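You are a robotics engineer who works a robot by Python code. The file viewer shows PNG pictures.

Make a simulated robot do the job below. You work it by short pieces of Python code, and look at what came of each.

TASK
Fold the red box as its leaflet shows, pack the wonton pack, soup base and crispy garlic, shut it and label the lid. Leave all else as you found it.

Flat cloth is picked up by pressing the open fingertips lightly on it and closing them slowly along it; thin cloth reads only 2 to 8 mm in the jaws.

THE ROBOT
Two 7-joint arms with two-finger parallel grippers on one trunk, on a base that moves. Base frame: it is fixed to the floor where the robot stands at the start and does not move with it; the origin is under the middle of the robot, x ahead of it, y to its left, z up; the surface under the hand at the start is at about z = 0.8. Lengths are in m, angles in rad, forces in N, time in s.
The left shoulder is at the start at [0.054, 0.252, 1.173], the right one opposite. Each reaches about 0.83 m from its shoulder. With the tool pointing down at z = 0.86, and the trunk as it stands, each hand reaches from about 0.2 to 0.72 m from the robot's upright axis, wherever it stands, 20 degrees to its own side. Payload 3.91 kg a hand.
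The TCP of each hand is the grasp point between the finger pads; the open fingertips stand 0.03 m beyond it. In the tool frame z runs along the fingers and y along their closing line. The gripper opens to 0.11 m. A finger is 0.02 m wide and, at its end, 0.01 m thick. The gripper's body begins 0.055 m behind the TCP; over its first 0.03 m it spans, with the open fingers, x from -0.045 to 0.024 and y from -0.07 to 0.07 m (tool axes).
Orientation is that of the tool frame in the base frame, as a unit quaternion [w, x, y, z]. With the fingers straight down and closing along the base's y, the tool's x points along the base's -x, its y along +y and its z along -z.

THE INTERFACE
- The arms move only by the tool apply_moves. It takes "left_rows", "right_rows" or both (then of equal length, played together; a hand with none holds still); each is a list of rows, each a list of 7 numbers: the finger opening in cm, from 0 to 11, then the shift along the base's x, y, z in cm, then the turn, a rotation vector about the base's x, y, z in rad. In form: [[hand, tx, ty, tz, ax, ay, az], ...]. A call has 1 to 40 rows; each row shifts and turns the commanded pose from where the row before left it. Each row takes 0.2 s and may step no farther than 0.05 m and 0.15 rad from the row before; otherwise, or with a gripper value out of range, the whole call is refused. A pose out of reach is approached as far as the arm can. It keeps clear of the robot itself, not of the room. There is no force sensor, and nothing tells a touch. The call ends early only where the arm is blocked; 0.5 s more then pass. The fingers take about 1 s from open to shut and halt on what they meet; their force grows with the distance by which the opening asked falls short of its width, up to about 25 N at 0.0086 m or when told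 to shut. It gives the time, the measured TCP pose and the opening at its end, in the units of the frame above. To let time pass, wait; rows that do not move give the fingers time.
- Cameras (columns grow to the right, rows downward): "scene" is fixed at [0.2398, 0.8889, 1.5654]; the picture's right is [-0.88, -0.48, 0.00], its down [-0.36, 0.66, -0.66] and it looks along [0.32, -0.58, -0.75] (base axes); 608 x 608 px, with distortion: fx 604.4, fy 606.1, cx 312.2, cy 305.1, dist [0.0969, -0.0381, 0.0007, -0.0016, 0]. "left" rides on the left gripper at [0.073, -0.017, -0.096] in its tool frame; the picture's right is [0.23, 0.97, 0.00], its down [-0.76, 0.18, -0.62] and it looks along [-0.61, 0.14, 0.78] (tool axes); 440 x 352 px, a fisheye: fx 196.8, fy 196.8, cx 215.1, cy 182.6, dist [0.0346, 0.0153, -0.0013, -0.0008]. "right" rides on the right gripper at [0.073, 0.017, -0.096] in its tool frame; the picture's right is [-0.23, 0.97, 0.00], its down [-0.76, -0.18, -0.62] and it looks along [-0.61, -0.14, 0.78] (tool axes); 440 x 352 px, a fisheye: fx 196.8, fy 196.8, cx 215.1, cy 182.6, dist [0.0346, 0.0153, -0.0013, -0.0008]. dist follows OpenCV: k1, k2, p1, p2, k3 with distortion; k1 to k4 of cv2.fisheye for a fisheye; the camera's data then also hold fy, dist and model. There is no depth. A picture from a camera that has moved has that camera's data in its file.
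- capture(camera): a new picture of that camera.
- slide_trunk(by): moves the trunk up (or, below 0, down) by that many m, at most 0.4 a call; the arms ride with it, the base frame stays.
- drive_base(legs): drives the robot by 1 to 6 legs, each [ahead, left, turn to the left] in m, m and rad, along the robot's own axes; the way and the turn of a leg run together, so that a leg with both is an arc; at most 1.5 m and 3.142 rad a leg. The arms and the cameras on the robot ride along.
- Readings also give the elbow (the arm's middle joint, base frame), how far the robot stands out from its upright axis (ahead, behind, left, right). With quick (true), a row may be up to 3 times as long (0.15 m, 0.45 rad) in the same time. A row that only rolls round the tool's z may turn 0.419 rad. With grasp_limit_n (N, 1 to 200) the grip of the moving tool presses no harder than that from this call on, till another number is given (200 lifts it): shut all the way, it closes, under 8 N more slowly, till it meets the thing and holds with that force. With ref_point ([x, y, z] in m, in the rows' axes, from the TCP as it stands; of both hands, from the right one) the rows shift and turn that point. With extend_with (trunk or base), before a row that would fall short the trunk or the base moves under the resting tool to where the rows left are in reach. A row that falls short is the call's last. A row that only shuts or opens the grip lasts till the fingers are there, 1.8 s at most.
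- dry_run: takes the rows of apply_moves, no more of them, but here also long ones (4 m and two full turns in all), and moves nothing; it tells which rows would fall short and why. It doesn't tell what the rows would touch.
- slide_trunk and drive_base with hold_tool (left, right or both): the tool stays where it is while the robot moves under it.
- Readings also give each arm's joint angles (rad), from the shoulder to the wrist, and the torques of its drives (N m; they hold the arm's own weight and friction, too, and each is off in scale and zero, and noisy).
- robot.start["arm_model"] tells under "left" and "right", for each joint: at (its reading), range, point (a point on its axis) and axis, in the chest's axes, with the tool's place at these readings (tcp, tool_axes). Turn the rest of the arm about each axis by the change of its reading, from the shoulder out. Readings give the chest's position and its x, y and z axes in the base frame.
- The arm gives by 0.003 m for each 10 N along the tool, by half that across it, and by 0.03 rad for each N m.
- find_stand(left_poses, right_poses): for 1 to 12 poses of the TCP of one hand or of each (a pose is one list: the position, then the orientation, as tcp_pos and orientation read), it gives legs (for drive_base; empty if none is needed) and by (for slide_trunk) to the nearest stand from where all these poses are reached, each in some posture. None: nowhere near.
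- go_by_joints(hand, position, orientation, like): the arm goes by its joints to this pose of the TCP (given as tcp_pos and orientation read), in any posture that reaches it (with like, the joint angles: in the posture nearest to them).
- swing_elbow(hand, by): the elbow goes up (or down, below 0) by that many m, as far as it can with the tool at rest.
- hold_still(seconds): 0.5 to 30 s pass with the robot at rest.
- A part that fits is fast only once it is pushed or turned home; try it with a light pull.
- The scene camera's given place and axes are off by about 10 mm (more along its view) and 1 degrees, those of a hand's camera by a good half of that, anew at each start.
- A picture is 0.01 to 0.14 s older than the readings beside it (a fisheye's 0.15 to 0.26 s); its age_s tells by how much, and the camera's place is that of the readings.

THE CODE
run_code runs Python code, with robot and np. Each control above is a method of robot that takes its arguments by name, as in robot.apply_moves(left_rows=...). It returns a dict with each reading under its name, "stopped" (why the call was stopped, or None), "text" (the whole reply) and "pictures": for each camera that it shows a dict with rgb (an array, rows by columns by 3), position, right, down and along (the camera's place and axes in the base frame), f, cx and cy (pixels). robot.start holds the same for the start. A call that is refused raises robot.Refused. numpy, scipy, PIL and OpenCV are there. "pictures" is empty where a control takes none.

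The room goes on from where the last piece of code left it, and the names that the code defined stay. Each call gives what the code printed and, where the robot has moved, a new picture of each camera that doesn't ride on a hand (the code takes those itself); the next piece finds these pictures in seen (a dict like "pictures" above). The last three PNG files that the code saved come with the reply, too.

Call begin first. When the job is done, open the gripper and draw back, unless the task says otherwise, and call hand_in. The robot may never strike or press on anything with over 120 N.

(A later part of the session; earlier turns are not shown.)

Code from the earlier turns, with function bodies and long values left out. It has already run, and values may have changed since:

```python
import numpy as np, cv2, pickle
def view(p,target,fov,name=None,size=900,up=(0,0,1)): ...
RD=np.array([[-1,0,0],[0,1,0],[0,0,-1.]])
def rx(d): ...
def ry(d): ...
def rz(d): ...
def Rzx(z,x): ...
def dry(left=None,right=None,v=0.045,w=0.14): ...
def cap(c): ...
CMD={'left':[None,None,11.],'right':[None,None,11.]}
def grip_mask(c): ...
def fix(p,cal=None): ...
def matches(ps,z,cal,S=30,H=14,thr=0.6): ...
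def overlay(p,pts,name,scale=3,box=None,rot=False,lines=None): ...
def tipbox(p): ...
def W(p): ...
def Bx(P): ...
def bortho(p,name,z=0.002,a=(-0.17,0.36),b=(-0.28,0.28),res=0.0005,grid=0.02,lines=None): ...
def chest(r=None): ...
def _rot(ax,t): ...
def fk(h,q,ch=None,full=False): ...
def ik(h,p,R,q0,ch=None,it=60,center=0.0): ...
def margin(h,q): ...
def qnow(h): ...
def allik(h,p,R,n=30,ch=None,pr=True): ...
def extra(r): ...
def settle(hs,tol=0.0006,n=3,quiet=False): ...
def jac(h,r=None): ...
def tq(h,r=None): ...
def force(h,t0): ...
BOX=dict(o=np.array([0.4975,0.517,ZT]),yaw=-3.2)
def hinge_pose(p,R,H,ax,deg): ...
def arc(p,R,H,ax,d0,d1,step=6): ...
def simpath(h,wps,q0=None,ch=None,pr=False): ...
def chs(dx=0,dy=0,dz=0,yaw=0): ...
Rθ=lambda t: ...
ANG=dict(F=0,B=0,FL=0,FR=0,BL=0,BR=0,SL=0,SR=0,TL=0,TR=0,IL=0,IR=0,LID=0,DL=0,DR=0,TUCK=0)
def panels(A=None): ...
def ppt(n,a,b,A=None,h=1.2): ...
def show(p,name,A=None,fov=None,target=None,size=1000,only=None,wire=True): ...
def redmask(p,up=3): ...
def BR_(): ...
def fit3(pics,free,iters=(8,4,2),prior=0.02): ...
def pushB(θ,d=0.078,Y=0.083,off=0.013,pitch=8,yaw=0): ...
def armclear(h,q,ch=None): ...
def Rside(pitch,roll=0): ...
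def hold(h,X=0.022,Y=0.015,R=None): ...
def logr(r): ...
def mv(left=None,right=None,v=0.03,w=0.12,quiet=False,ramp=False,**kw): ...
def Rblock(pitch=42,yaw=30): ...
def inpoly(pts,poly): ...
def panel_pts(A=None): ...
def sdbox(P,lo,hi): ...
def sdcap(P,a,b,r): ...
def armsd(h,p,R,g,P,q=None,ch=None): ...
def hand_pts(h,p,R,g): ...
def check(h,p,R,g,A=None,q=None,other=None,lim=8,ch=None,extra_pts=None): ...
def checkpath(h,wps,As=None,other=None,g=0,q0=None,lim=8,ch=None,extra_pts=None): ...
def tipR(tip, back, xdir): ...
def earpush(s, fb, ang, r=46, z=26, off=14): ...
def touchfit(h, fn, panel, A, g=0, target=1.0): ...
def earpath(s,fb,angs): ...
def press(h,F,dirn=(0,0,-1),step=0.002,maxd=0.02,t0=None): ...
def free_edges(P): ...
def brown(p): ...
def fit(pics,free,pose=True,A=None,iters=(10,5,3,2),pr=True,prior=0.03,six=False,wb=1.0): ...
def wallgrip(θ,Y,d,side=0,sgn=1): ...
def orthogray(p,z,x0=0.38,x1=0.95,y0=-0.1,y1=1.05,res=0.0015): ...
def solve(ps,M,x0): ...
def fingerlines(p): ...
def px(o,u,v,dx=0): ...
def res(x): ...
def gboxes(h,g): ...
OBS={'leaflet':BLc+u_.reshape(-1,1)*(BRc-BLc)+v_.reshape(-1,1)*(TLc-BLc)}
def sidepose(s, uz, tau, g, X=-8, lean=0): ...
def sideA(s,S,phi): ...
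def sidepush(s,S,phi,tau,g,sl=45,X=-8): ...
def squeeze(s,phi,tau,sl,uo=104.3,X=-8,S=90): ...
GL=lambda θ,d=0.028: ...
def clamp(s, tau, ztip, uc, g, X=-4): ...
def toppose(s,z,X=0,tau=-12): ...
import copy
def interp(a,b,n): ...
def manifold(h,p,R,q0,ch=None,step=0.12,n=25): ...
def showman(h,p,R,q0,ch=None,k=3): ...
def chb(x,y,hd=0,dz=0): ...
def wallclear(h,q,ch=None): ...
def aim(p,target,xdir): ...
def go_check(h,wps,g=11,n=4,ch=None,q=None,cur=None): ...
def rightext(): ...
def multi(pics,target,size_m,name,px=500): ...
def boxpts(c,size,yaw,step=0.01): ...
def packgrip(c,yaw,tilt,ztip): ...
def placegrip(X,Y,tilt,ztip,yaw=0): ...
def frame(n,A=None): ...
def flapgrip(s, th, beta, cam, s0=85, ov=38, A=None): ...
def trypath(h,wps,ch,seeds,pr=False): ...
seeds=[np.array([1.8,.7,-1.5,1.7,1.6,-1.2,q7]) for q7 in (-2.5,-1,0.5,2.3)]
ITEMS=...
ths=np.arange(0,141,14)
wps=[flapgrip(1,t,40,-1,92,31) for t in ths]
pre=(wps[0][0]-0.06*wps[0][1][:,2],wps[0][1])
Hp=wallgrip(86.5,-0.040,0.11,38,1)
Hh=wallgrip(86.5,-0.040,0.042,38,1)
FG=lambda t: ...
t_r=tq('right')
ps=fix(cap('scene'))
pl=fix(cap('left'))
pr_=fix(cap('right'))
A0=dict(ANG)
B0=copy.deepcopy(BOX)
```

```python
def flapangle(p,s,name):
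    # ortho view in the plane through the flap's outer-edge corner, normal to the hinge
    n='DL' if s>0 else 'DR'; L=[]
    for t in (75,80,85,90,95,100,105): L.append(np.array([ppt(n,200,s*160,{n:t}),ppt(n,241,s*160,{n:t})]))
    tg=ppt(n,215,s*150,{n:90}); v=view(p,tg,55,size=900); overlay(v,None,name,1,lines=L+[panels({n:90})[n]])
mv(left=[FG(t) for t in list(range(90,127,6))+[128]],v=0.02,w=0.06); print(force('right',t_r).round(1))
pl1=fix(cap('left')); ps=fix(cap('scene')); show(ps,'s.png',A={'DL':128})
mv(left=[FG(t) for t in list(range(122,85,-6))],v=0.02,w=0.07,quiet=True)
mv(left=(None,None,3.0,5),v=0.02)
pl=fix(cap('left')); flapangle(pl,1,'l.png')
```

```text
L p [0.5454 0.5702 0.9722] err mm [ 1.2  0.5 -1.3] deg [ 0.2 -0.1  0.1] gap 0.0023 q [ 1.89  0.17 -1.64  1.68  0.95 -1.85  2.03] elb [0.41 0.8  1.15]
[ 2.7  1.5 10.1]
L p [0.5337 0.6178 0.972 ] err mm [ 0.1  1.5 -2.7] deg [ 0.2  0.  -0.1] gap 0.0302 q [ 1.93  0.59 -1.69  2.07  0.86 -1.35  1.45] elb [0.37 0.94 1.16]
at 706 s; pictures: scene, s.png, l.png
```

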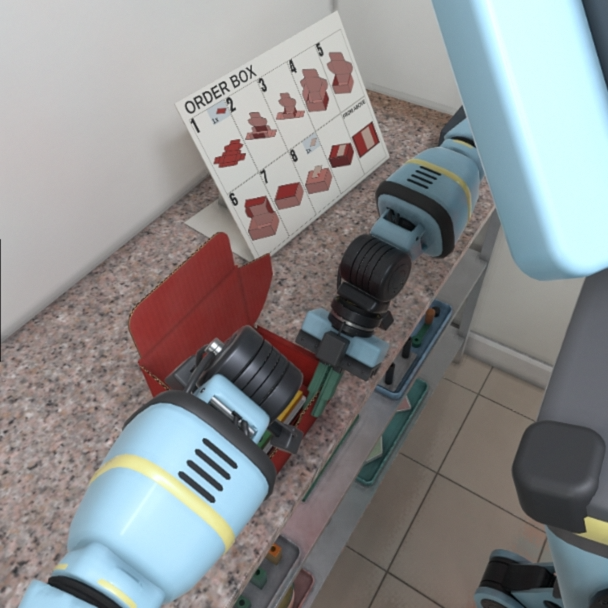

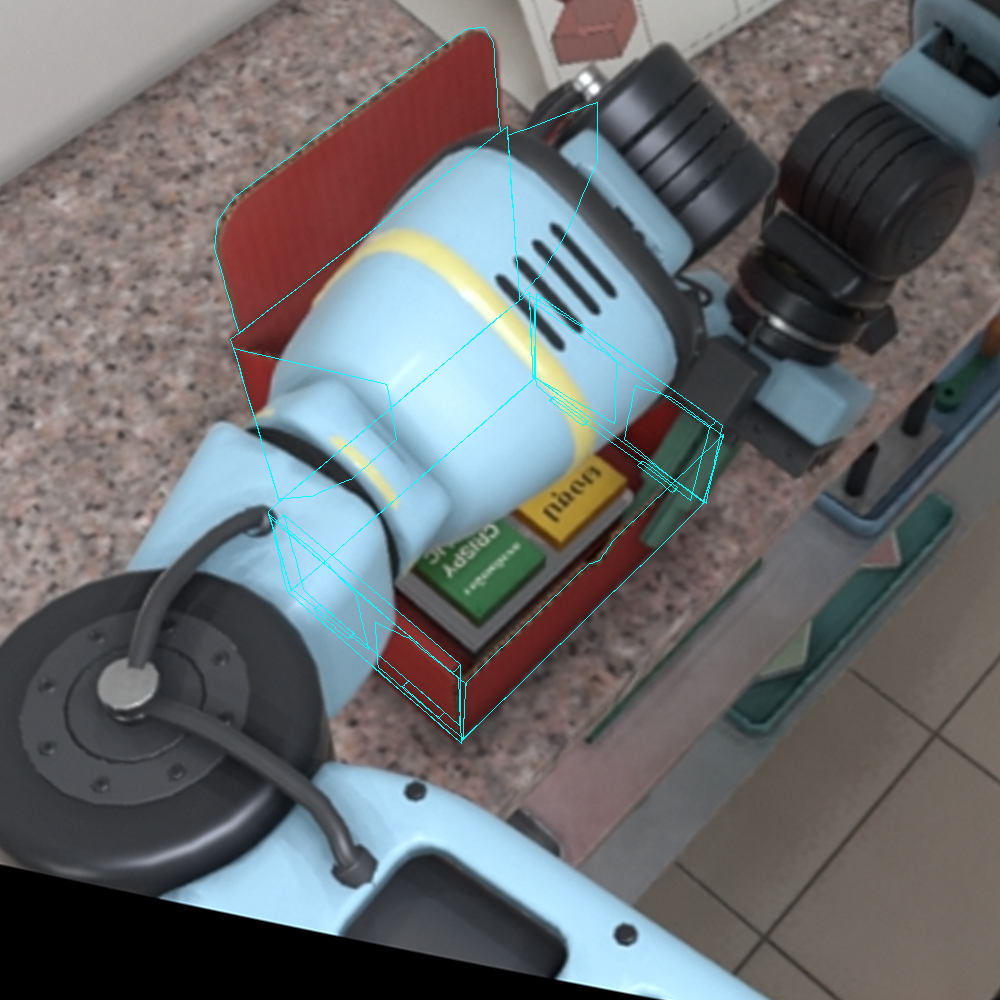

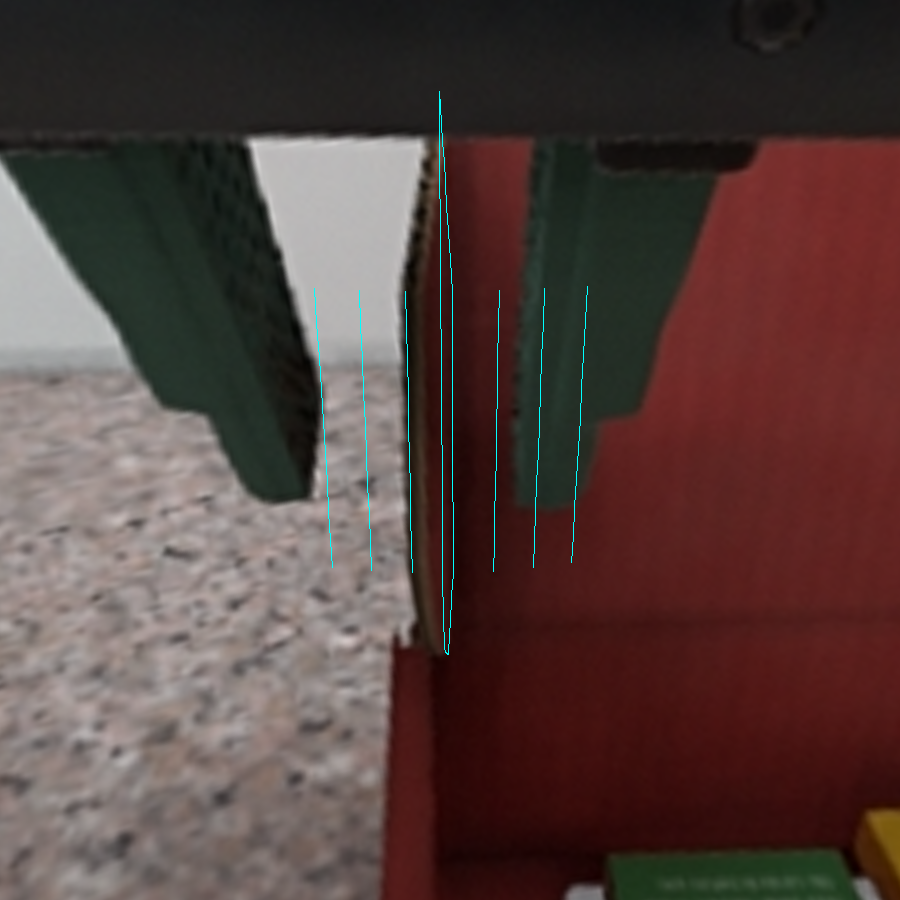

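```python
mv(left=(None,None,0,1),quiet=True); mv(left=(None,None,0,2),quiet=True)
mv(left=[FG(t) for t in list(range(92,129,6))+[132,135]],v=0.02,w=0.06); print(force('right',t_r).round(1))
mv(left=[FG(t) for t in list(range(129,92,-6))+[91]],v=0.02,w=0.07,quiet=True)
mv(left=(None,None,3.0,5),v=0.02)
pl=fix(cap('left')); flapangle(pl,1,'l.png')
```

```text
L p [0.5486 0.5621 0.9729] err mm [-0.5 -1.2 -0.2] deg [ 0.   0.1 -0.3] gap 0.0019 q [ 2.    0.1  -1.78  1.57  1.12 -1.78  2.16] elb [0.41 0.78 1.18]
[ 1.4  0.8 10.2]
L p [0.535  0.6116 0.9744] err mm [ 2.   1.  -0.3] deg [ 0.1 -0.1  0.1] gap 0.0303 q [ 2.06  0.51 -1.84  2.04  0.92 -1.33  1.63] elb [0.38 0.91 1.2 ]
at 716 s; pictures: scene, l.png
```

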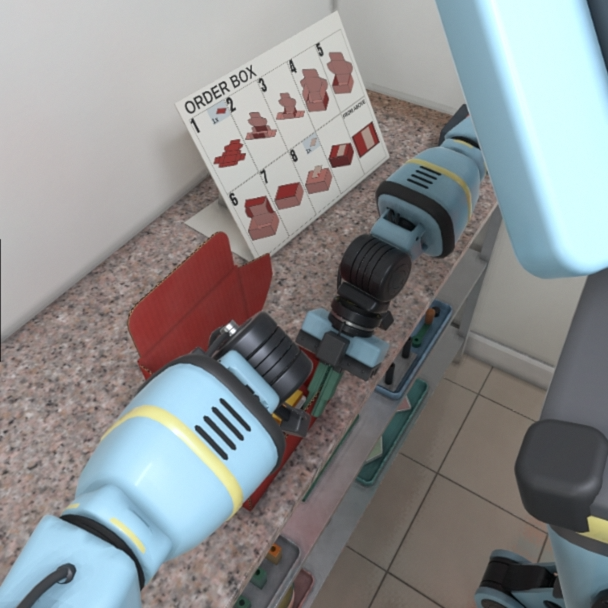

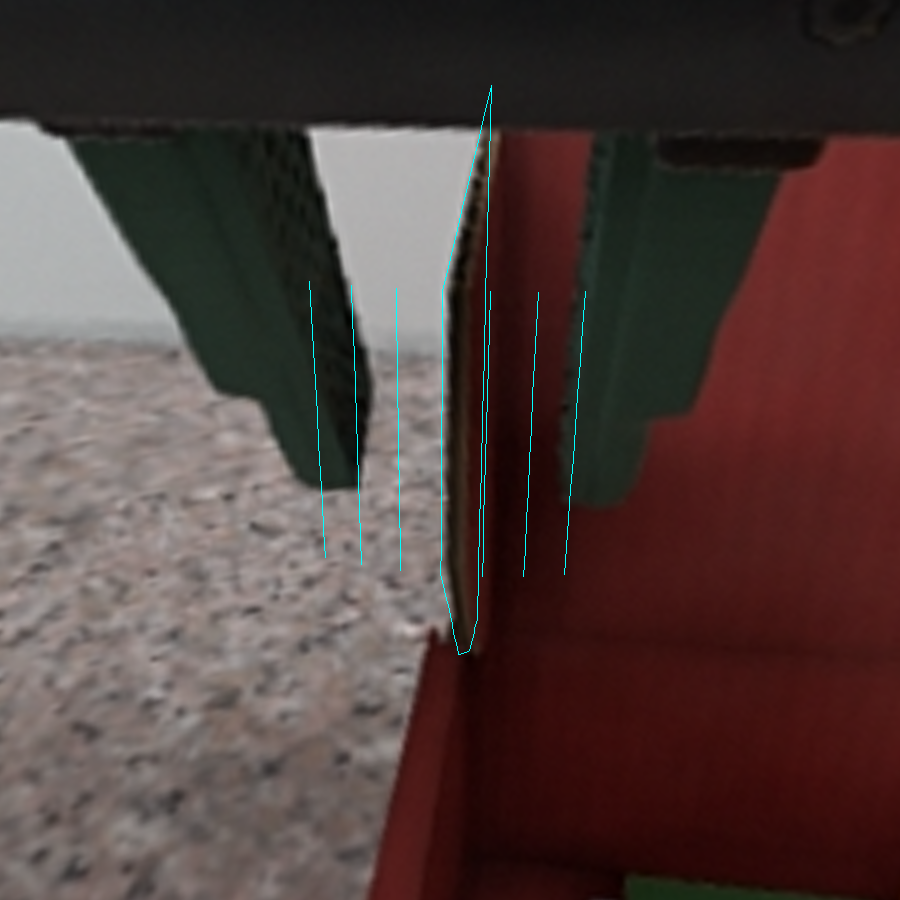

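```python
ANG['DL']=91.5
mv(left=(CMD['left'][0]-0.07*CMD['left'][1][:,2],None,2.6),v=0.02,quiet=True)
mv(right=(Hh[0],None),v=0.003,quiet=True); mv(right=(None,None,2.4,3),quiet=True)
mv(right=(Hp[0]+[0,-0.02,0.03],Hp[1],3),v=0.02,quiet=True)
Hh=wallgrip(86.5,0.040,0.042,-38,-1); Hp=wallgrip(86.5,0.040,0.11,-38,-1)
FG=lambda t:flapgrip(-1,t,40,-1,92,32); wps=[FG(t) for t in np.arange(0,136,15)]
pre=(wps[0][0]-0.06*wps[0][1][:,2],wps[0][1])
Lw=(Hp[0]+[-0.02,0.02,0.05],Hp[1]); Rw=(np.array([0.48,0.29,1.02]),pre[1])
checkpath('left',interp(CMD['left'][:2],Lw,5)+[Hp,Hh],g=2.4,extra_pts=dict(OBS,**ITEMS),lim=15)
checkpath('right',interp(CMD['right'][:2],Rw,3)+interp(Rw,pre,3),g=4,extra_pts=OBS,lim=30)
checkpath('right',wps,As=[{'DR':t} for t in np.arange(0,136,15)],other=('left',Hh[0],Hh[1],0.3),g=0.3,extra_pts=OBS,lim=15)
```

```text
0 q [ 2.1  0.7 -1.7  2.3  1.  -1.3  1.4] m 0.23  []
1 q [ 2.   0.8 -1.6  2.3  1.  -1.1  1. ] m 0.20  []
2 q [ 1.9  0.8 -1.6  2.3  1.1 -1.   0.6] m 0.22  []
3 q [ 1.8  0.9 -1.5  2.2  1.4 -0.9  0.1] m 0.27  []
4 q [ 1.8  0.9 -1.5  2.2  1.6 -0.9 -0.4] m 0.35  []
5 q [ 1.6  0.8 -1.5  2.   1.5 -0.9 -0.5] m 0.47  []
6 q [ 1.5  0.7 -1.5  1.9  1.4 -0.9 -0.6] m 0.57  ['F/tip+ 12', 'F/tip- 12', 'F/fin+ 12', 'F/fin- 12', 'DL/body 11', 'TL/fin+ 12', 'IL/fin+ 12', 'tray/tip+ 13', 'garlic/tip+ 8']
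0 q [ 1.9  1.  -1.6  2.1  1.8 -0.9 -0.5] m 0.41  []
1 q [ 1.8  1.1 -1.4  2.   1.9 -1.  -0.7] m 0.50  []
2 q [ 1.7  1.1 -1.3  1.9  2.  -1.2 -0.8] m 0.62  []
3 q [ 1.7  1.  -1.3  1.8  2.  -1.2 -0.8] m 0.75  []
4 q [ 1.7  0.9 -1.2  1.6  2.  -1.3 -0.9] m 0.71  []
5 q [ 1.7  0.8 -1.2  1.5  1.9 -1.4 -0.9] m 0.66  []
0 q [ 1.8  0.8 -1.5  1.5  2.1 -1.1 -0.9] m 0.81  ['DR/tip+ 1', 'DR/tip- 1', 'DR/fin+ 1', 'DR/fin- 1']
1 q [ 1.8  0.9 -1.5  1.7  1.8 -1.  -0.5] m 0.81  ['DR/tip+ 1', 'DR/tip- 1', 'DR/fin+ 2', 'DR/fin- 1']
2 q [ 1.8  0.9 -1.5  1.9  1.5 -0.9 -0. ] m 0.62  ['DR/tip+ 1', 'DR/tip- 1', 'DR/fin+ 1', 'DR/fin- 1']
3 q [ 1.7  0.9 -1.5  2.   1.2 -1.   0.5] m 0.47  ['DR/tip+ 1', 'DR/tip- 1', 'DR/fin+ 1', 'DR/fin- 2']
4 q [ 1.7  0.8 -1.4  2.1  0.9 -1.2  0.9] m 0.39  ['DR/tip+ 1', 'DR/tip- 2', 'DR/fin+ 1', 'DR/fin- 2']
5 q [ 1.7  0.7 -1.5  2.1  0.8 -1.4  1.3] m 0.37  ['DR/tip+ 2', 'DR/tip- 1', 'DR/fin+ 1', 'DR/fin- 1']
6 q [ 1.8  0.5 -1.5  2.1  0.8 -1.6  1.6] m 0.40  ['DR/tip+ 1', 'DR/tip- 2', 'DR/fin+ 1', 'DR/fin- 2']
7 q [ 1.9  0.4 -1.6  2.   0.9 -1.7  1.9] m 0.28  ['DR/tip+ 1', 'DR/tip- 2', 'DR/fin+ 1', 'DR/fin- 2']
8 q [ 2.   0.2 -1.7  1.8  1.  -1.8  2.1] m 0.24  ['DR/tip+ 1', 'DR/tip- 1', 'DR/fin+ 1', 'DR/fin- 1']
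9 q [ 2.1  0.1 -1.8  1.6  1.2 -1.8  2.3] m 0.22  ['TUCK/body 9', 'DR/tip+ 1', 'DR/tip- 1', 'DR/fin+ 1', 'DR/fin- 1', 'OTHER/cam 19']
at 720 s; pictures: scene
```

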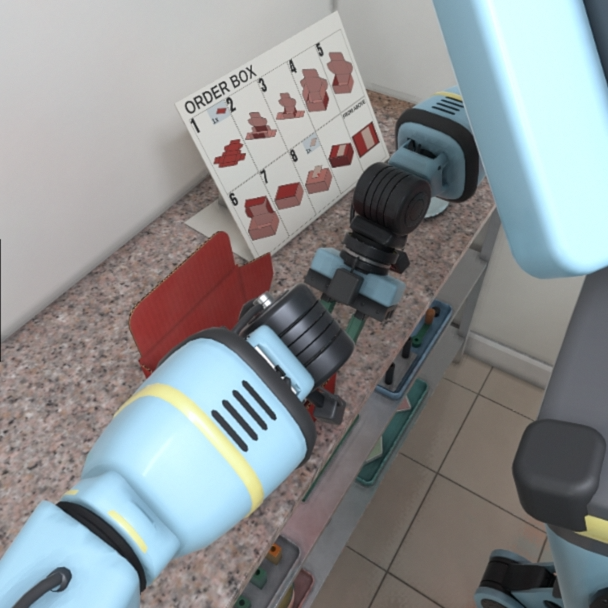

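```python
mv(right=[Rw+(4,)],v=0.025,quiet=True)
mv(left=[Lw+(2.6,),Hp],right=[pre],v=0.025,quiet=True); settle(['left','right'])
ps=fix(cap('scene')); pl=fix(cap('left')); pr_=fix(cap('right'))
fit([ps,pl,pr_],['F','B','LID','DL','DR','TUCK']); show(pr_,'r.png',target=ppt('DR',220,-140),fov=70); show(ps,'s.png'); show(pl,'l.png')
```

```text
L p [0.4457 0.5853 0.9334] err mm [ 0.6  0.8 -1.2] deg [-0.2  0.   0. ] gap 0.0262 q [ 2.01  0.74 -1.91  2.05  1.7  -0.64 -0.48] elb [0.35 0.98 1.18]
R p [0.5824 0.3174 1.0147] err mm [ 0.2 -0.7 -0.3] deg [ 0.3  0.4 -0.3] gap 0.0397 q [ 1.94  0.85 -1.57  1.46  2.18 -1.19 -0.99] elb [0.32 0.04 1.17]
box [0.513 0.52  0.8  ] -4.36  {'F': 88.4, 'B': 85.5, 'LID': 0.0, 'DL': 91.1, 'DR': 0.0, 'TUCK': 1.2} n [248, 230, 230] [270, 214, 235] med px 0.84
at 729 s; pictures: scene, r.png, s.png, l.png
```

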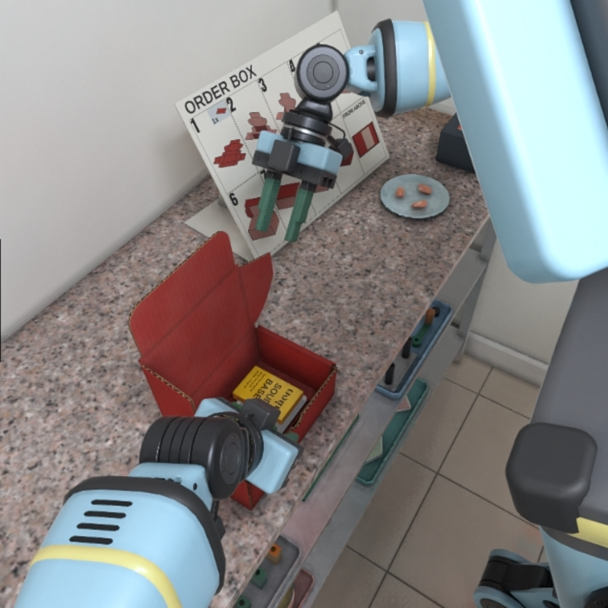

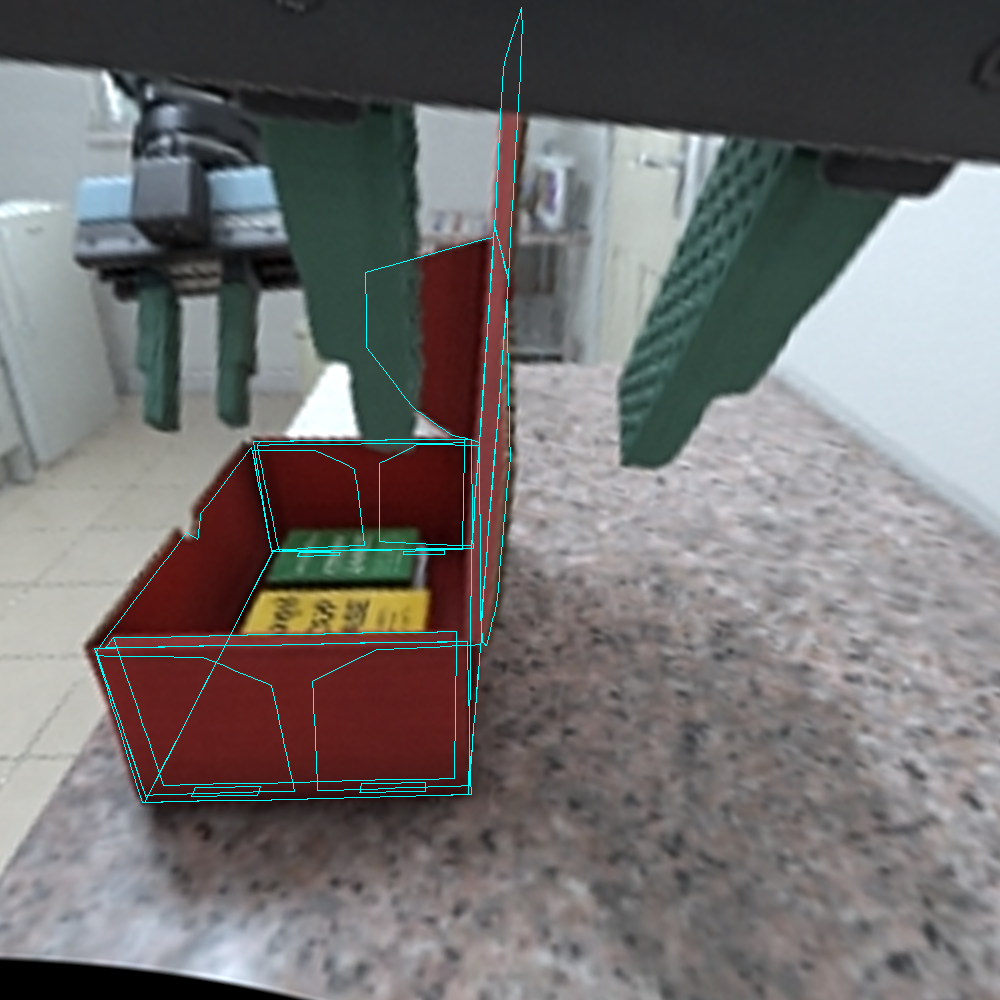

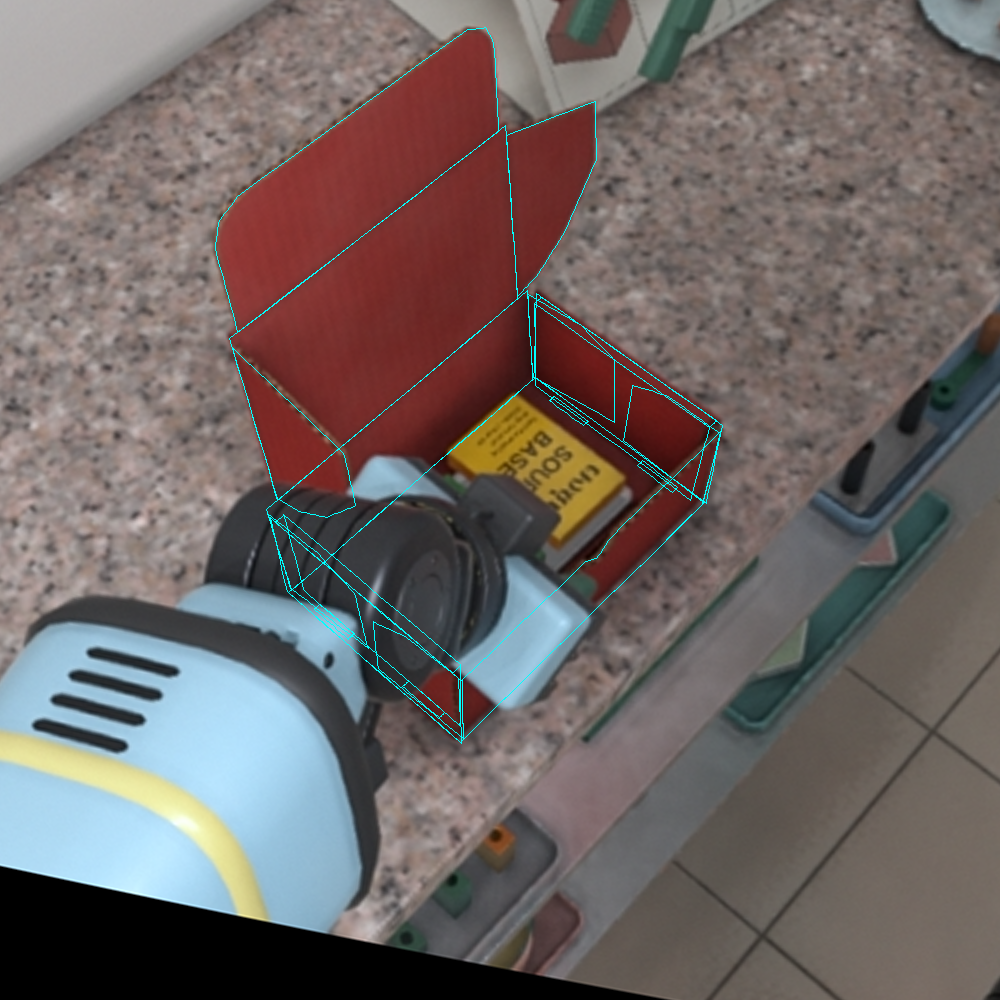

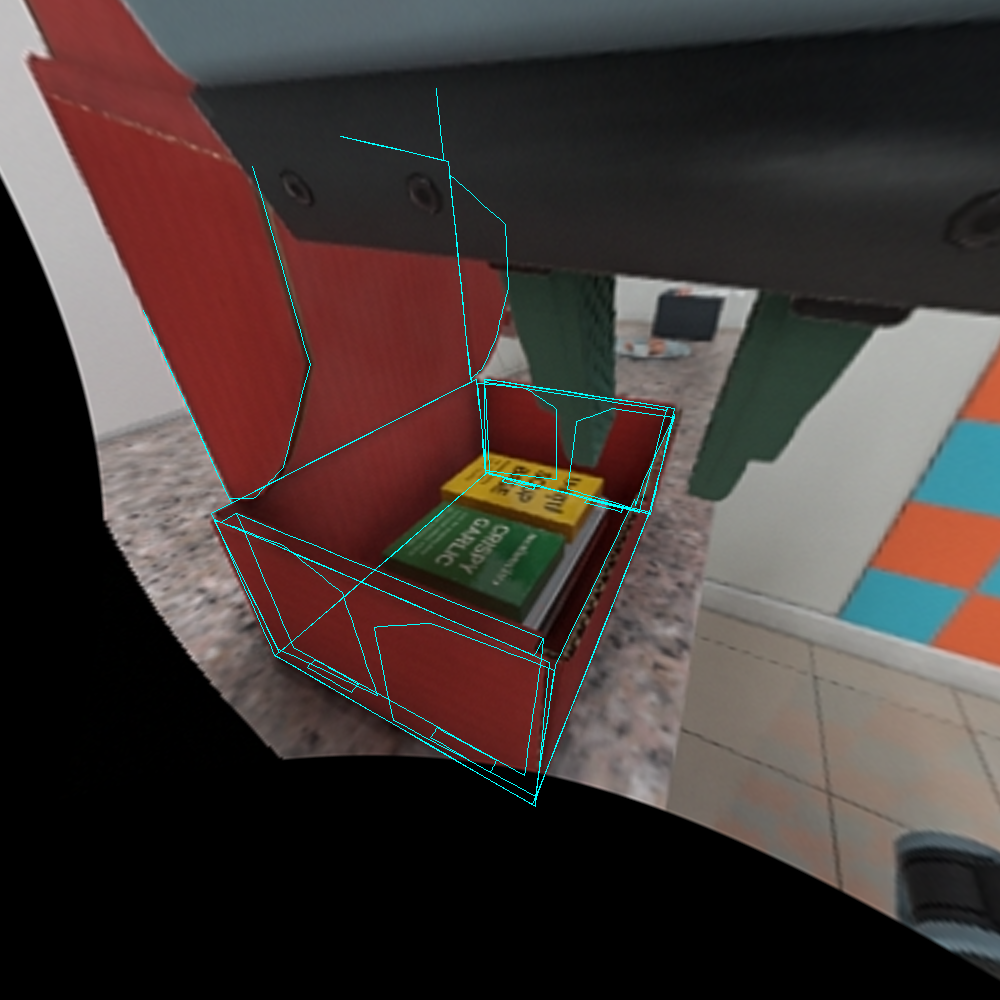

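```python
ANG.update(F=86.8,B=85.8,LID=-0.3,DL=91.3,DR=0,TUCK=0); BOX['o']=np.array([0.5140,0.5203,0.8]); BOX['yaw']=-4.3
Hh=wallgrip(86.5,0.040,0.042,-38,-1)
mv(left=Hh+(2.4,),right=FG(0)+(3,),v=0.015,quiet=True); settle(['left','right'])
mv(left=(None,None,0,1),quiet=True); mv(left=(None,None,0,2),quiet=True); t_l=tq('left')
mv(left=(Hh[0]-[0,0,0.006],None),v=0.003,quiet=True); print(force('left',t_l).round(1))
mv(right=(None,None,0,1),quiet=True); mv(right=(None,None,0,2))
mv(right=[FG(t) for t in range(6,91,6)],v=0.02,w=0.075); print(force('left',t_l).round(1))
mv(right=[FG(t) for t in list(range(96,133,6))+[135]],v=0.02,w=0.06); print(force('left',t_l).round(1))
ps=fix(cap('scene')); show(ps,'s.png',A={'DR':135})
mv(right=[FG(t) for t in list(range(129,92,-6))+[91]],v=0.02,w=0.07,quiet=True)
mv(right=(None,None,3.0,5),v=0.02)
pr_=fix(cap('right')); flapangle(pr_,-1,'r.png')
```

```text
L p [0.4489 0.5835 0.8681] err mm [ 0.3 -0.4  1.4] deg [-0.1  0.1 -0. ] gap 0.0240 q [ 1.9   0.69 -1.98  1.96  1.62 -0.54 -0.52] elb [0.36 0.97 1.14]
R p [0.5801 0.3558 0.9701] err mm [-0.6 -0.3  0.9] deg [0.2 0.2 0.2] gap 0.0298 q [ 1.89  0.78 -1.61  1.49  2.14 -1.07 -0.96] elb [0.33 0.06 1.15]
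[-2.6  2.8 14.3]
R p [0.5793 0.357  0.97  ] err mm [-1.4  0.9  0.8] deg [ 0.1 -0.2  0. ] gap 0.0022 q [ 1.89  0.78 -1.61  1.49  2.13 -1.06 -0.96] elb [0.33 0.06 1.15]
R p [0.5188 0.4281 0.9737] err mm [-0.6  0.5 -0.7] deg [ 0.  -0.5 -0.4] gap 0.0022 q [ 2.03  0.51 -1.78  2.1   0.89 -1.47  1.75] elb [0.38 0.13 1.18]
[-1.4  2.  11.9]
R p [0.5399 0.4715 0.9752] err mm [-2.4 -1.7  2.3] deg [ 0.  -0.5  0.2] gap 0.0022 q [ 2.08  0.09 -1.85  1.58  1.24 -1.78  2.31] elb [0.41 0.27 1.21]
[ 0.5  2.7 10.9]
R p [0.5181 0.4288 0.9754] err mm [-1.4  0.   1. ] deg [-0.1  0.  -0.1] gap 0.0303 q [ 2.17  0.47 -1.92  2.09  0.97 -1.38  1.83] elb [0.38 0.14 1.22]
at 750 s; pictures: scene, s.png, r.png
```

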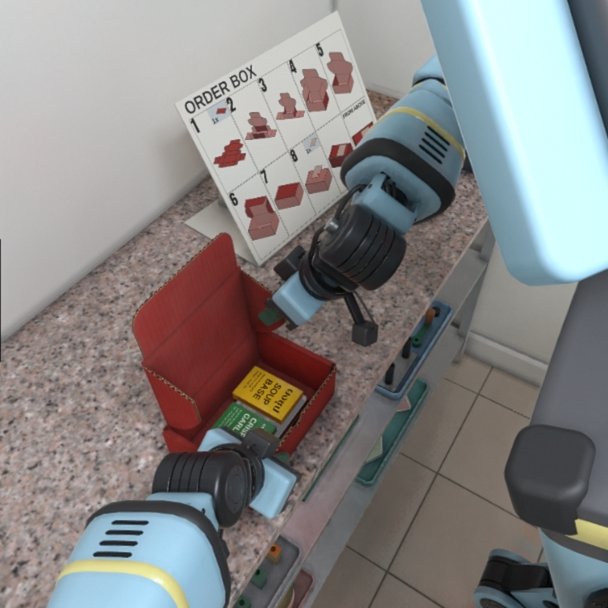

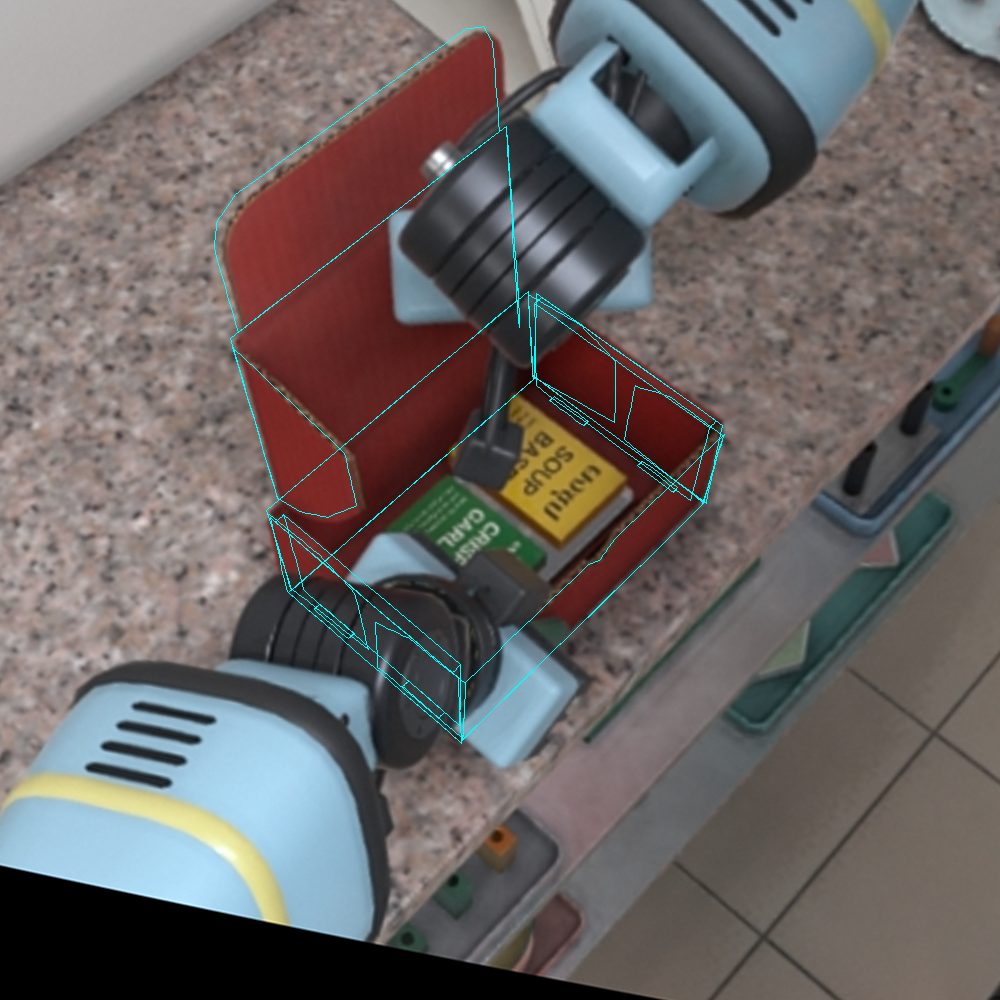

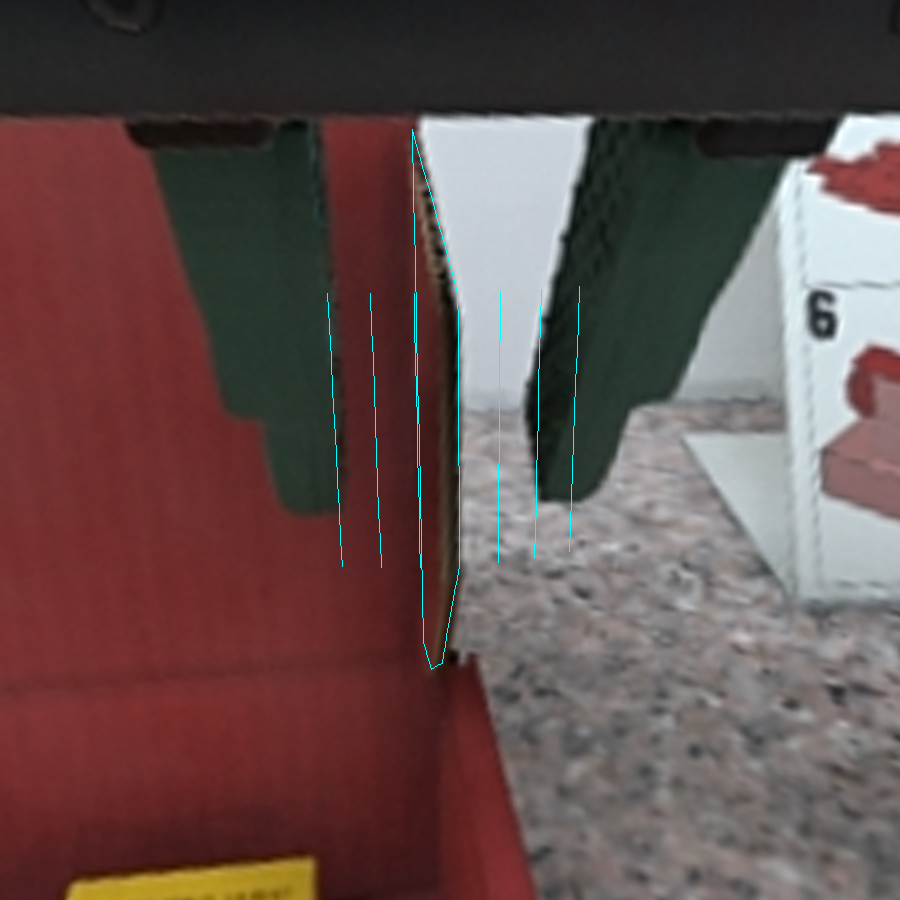

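```python
ANG['DR']=91
mv(right=(CMD['right'][0]-0.07*CMD['right'][1][:,2],None,4),v=0.02,quiet=True)
ps=fix(cap('scene')); pl=fix(cap('left')); pr_=fix(cap('right'))
fit([ps,pl,pr_],['B','LID','TUCK'])
def tuckgrip(T,LID,gam,cam,Y0=-35,l=36,B=None):
    A={'TUCK':T,'LID':LID}
    if B is not None: A['B']=B
    F_=frame('TUCK',A); g=np.radians(gam)
    zt=F_@np.array([-np.cos(g),np.sin(g),0]); xt=F_@np.array([-np.sin(g),-np.cos(g),0])*cam
    return ppt('TUCK',270+l,Y0,A)-0.03*zt,Rzx(zt,xt)
seq=[(t,1) for t in range(0,91,15)]+[(70,1),(52,1)]+[(52,L) for L in (12,24,36,48,56)]
for gam in (25,40,55):
    for cam in (1,-1):
        wps=[tuckgrip(T,L,gam,cam) for T,L in seq]
        for bx_ in (0.023,-0.05):
            b=trypath('right',wps,chb(bx_,0.528),seeds)
            print('gam',gam,'cam',cam,'bx',bx_, None if b is None else ('m %.2f err %.3f jump %.2f'%b[1:4],b[4][0].round(1),b[4][6].round(1),b[4][-1].round(1)))
print(qnow('right'))
```

```text
box [0.5155 0.5202 0.8   ] -2.93  {'B': 85.7, 'LID': 3.6, 'TUCK': -3.0} n [242, 145, 145] [275, 396, 251] med px 1.08
gam 25 cam 1 bx 0.023 ('m 0.11 err 0.000 jump 0.60', array([ 1.9,  0.4, -1.3,  1.3,  1.8, -1.5, -0.6]), array([ 1.4,  0.7, -1.5,  2.2, -0.5, -1.1, -0. ]), array([ 0.9,  0.6, -1.5,  2.2, -1.3, -1.1, -0. ]))
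gam 25 cam 1 bx -0.05 ('m 0.32 err 0.000 jump 0.62', array([ 2. ,  0.2, -1.3,  0.8,  1.8, -1.5, -0.9]), array([ 1.4,  0.6, -1.4,  2. , -0.4, -0.9, -0.1]), array([ 1. ,  0.6, -1.4,  2. , -1.2, -1. ,  0.1]))
gam 25 cam -1 bx 0.023 ('m 0.11 err 0.000 jump 0.49', array([ 2. ,  0.4, -1.5,  1.3,  1.9, -1.4,  2.5]), array([ 0.6,  0.3, -0.7,  2.2, -0.3, -0.8,  2.2]), array([ 0. ,  0. , -0.5,  2.2, -0.6, -0. ,  1.9]))
gam 25 cam -1 bx -0.05 ('m 0.32 err 0.000 jump 0.46', array([ 2. ,  0.2, -1.3,  0.8,  1.8, -1.5,  2.3]), array([ 0.8,  0.3, -0.6,  2. , -0.2, -0.7,  2.2]), array([ 0.2,  0. , -0.4,  2. , -0.4, -0.1,  1.9]))
gam 40 cam 1 bx 0.023 ('m 0.14 err 0.000 jump 0.59', array([ 1.8,  0.5, -1.2,  1.4,  1.8, -1.3, -0.6]), array([ 1.1,  0.7, -1.1,  2.2, -0.3, -0.6, -0.3]), array([ 0.6,  0.7, -1.1,  2.2, -1.3, -0.5,  0. ]))
gam 40 cam 1 bx -0.05 ('m 0.36 err 0.000 jump 0.55', array([ 1.8,  0.3, -1.1,  0.9,  1.8, -1.4, -0.9]), array([ 1.1,  0.6, -1. ,  1.9, -0.1, -0.5, -0.5]), array([ 0.6,  0.5, -0.8,  2. , -1.2, -0.2, -0.1]))
gam 40 cam -1 bx 0.023 ('m 0.14 err 0.000 jump 0.44', array([ 1.9,  0.5, -1.3,  1.4,  1.9, -1.2,  2.5]), array([ 0.7,  0.5, -0.6,  2.2,  0.2, -0.6,  2. ]), array([ 0.2,  0.4, -0.5,  2.2,  0.1, -0.1,  1.5]))
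gam 40 cam -1 bx -0.05 ('m 0.36 err 0.000 jump 0.41', array([ 1.9,  0.3, -1.2,  0.9,  1.9, -1.4,  2.2]), array([ 0.9,  0.5, -0.7,  1.9,  0.3, -0.5,  2. ]), array([ 0.4,  0.4, -0.6,  2. ,  0.2, -0.1,  1.5]))
gam 55 cam 1 bx 0.023 ('m 0.23 err 0.000 jump 0.37', array([ 1.6,  0.6, -1. ,  1.5,  1.9, -1.2, -0.8]), array([ 1. ,  0.8, -0.9,  2.1,  0.5, -0.2, -1.1]), array([ 0.5,  0.7, -0.7,  2.2, -0.3,  0. , -1. ]))
gam 55 cam 1 bx -0.05 ('m 0.47 err 0.000 jump 0.36', array([ 1.7,  0.4, -1. ,  1. ,  1.9, -1.3, -1. ]), array([ 1.2,  0.7, -1. ,  1.8,  1. , -0.1, -1.5]), array([ 0.7,  0.7, -0.9,  2. ,  0.3,  0.1, -1.4]))
gam 55 cam -1 bx 0.023 ('m 0.23 err 0.000 jump 0.34', array([ 1.7,  0.6, -1.1,  1.5,  2. , -1.1,  2.4]), array([ 0.9,  0.7, -0.8,  2.1,  0.7, -0.3,  1.8]), array([ 0.5,  0.7, -0.7,  2.2,  0.6,  0. ,  1.4]))
gam 55 cam -1 bx -0.05 ('m 0.47 err 0.000 jump 0.42', array([ 1.7,  0.4, -1. ,  1. ,  1.9, -1.3,  2.1]), array([ 1.2,  0.7, -1. ,  1.8,  1.1, -0.2,  1.5]), array([ 0.8,  0.7, -0.9,  2. ,  0.8,  0.1,  1.3]))
[ 2.276  0.492 -1.831  2.231  1.11  -1.482  1.873]
at 751 s; pictures: scene
```

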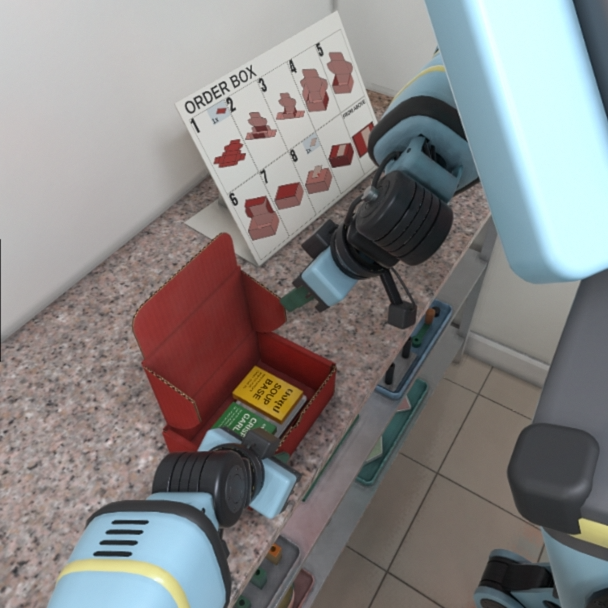

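```python
BOX['o']=np.array([0.5143,0.5203,0.8]); BOX['yaw']=-4.0; ANG.update(B=86,LID=1.5,TUCK=0)
TG=lambda T,L:tuckgrip(T,L,35,1,-35,34)
g0=TG(0,ANG['LID']); pre=(g0[0]-0.075*g0[1][:,2],g0[1])
Rw=(np.array([0.46,0.38,1.12]),rz(45)@ry(-30)@RD)
checkpath('right',interp(CMD['right'][:2],Rw,2)+interp(Rw,pre,4),g=4,extra_pts=OBS,lim=25)
mv(right=[Rw,pre],v=0.025,quiet=True); settle('right')
ps=fix(cap('scene')); pl=fix(cap('left')); pr_=fix(cap('right'))
fit([ps,pl,pr_],['B','LID','TUCK','DL','DR']); show(pr_,'r.png',target=ppt('LID',260,-40),fov=80); show(ps,'s.png')
g0=TG(0,ANG['LID']); wps=[g0]+[TG(T,L) for T,L in seq[1:]]
dry(right=wps)
checkpath('right',wps,As=[{'TUCK':T,'LID':L} for T,L in seq],other=('left',Hh[0],Hh[1],0.3),g=0.3,extra_pts=OBS,lim=15)
```

```text
0 q [ 2.2  0.7 -1.6  2.3  1.3 -1.3  1.3] m 0.22  []
1 q [ 2.2  0.9 -1.5  2.2  1.6 -1.3  0.6] m 0.29  []
2 q [ 2.1  0.9 -1.4  2.1  1.7 -1.3  0.3] m 0.45  []
3 q [ 2.   0.8 -1.3  1.9  1.8 -1.3 -0. ] m 0.64  []
4 q [ 2.   0.7 -1.3  1.7  1.8 -1.3 -0.3] m 0.66  []
5 q [ 2.   0.6 -1.2  1.4  1.9 -1.4 -0.6] m 0.57  []
R p [0.59   0.4218 1.1252] err mm [0.4 2.2 0.4] deg [-0.2  0.2  0.1] gap 0.0405 q [ 2.14  0.59 -1.52  1.41  2.1  -1.29 -0.69] elb [0.36 0.11 1.23]
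box [0.5149 0.5202 0.8   ] -3.32  {'B': 89.4, 'LID': -3.4, 'TUCK': 0.8, 'DL': 90.8, 'DR': 91.6} n [223, 134, 171] [270, 204, 360] med px 0.97
every row is in reach
0 q [ 2.   0.5 -1.4  1.4  2.  -1.3 -0.6] m 0.75  ['TUCK/tip+ 1', 'TUCK/tip- 13', 'TUCK/fin+ -1']
1 q [ 1.9  0.6 -1.4  1.8  1.6 -1.  -0.5] m 0.73  ['TUCK/tip+ 1', 'TUCK/tip- 1', 'TUCK/fin+ 1', 'TUCK/fin- 1']
2 q [ 1.9  0.7 -1.4  2.   1.2 -1.  -0.3] m 0.52  ['TUCK/tip+ 1', 'TUCK/tip- 1', 'TUCK/fin+ 1', 'TUCK/fin- 1']
3 q [ 1.8  0.7 -1.4  2.2  0.8 -0.9 -0.2] m 0.36  ['TUCK/tip+ 2', 'TUCK/tip- 1', 'TUCK/fin+ 2', 'TUCK/fin- 1']
4 q [ 1.6  0.8 -1.4  2.3  0.3 -1.  -0.1] m 0.26  ['TUCK/tip+ 1', 'TUCK/tip- 1', 'TUCK/fin+ 1', 'TUCK/fin- 1']
5 q [ 1.5  0.8 -1.4  2.3 -0.1 -0.9 -0.1] m 0.24  ['TUCK/tip+ 1', 'TUCK/tip- 1', 'TUCK/fin+ 1', 'TUCK/fin- 1']
6 q [ 1.3  0.7 -1.4  2.2 -0.6 -0.8 -0.1] m 0.31  ['TUCK/tip+ 2', 'TUCK/tip- 1', 'TUCK/fin+ 2', 'TUCK/fin- 1']
7 q [ 1.4  0.7 -1.3  2.3  0.1 -1.  -0.2] m 0.24  ['TUCK/tip+ 1', 'TUCK/tip- 1', 'TUCK/fin+ 1', 'TUCK/fin- 2']
8 q [ 1.6  0.7 -1.3  2.2  0.6 -1.  -0.2] m 0.30  ['TUCK/tip+ 1', 'TUCK/tip- 1', 'TUCK/fin+ 1', 'TUCK/fin- 1']
9 q [ 1.5  0.8 -1.3  2.3  0.2 -1.  -0.2] m 0.17  ['TUCK/tip+ 1', 'TUCK/tip- 1', 'TUCK/fin+ 1', 'TUCK/fin- 1']
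10 q [ 1.3  0.8 -1.4  2.4 -0.2 -1.  -0.2] m 0.11  ['TUCK/tip+ 1', 'TUCK/tip- 1', 'TUCK/fin+ 1', 'TUCK/fin- 1']
11 q [ 1.1  0.7 -1.4  2.4 -0.6 -1.  -0.2] m 0.14  ['TUCK/tip+ 1', 'TUCK/tip- 1', 'TUCK/fin+ 1', 'TUCK/fin- 2']
12 q [ 0.9  0.7 -1.4  2.3 -1.1 -0.8 -0. ] m 0.25  ['TUCK/tip+ 1', 'TUCK/tip- 1', 'TUCK/fin+ 1', 'TUCK/fin- 2']
13 q [ 0.8  0.7 -1.3  2.1 -1.4 -0.8  0.1] m 0.36  ['TUCK/tip+ 1', 'TUCK/tip- 1', 'TUCK/fin+ 1', 'TUCK/fin- 1']
at 756 s; pictures: scene, r.png, s.png
```

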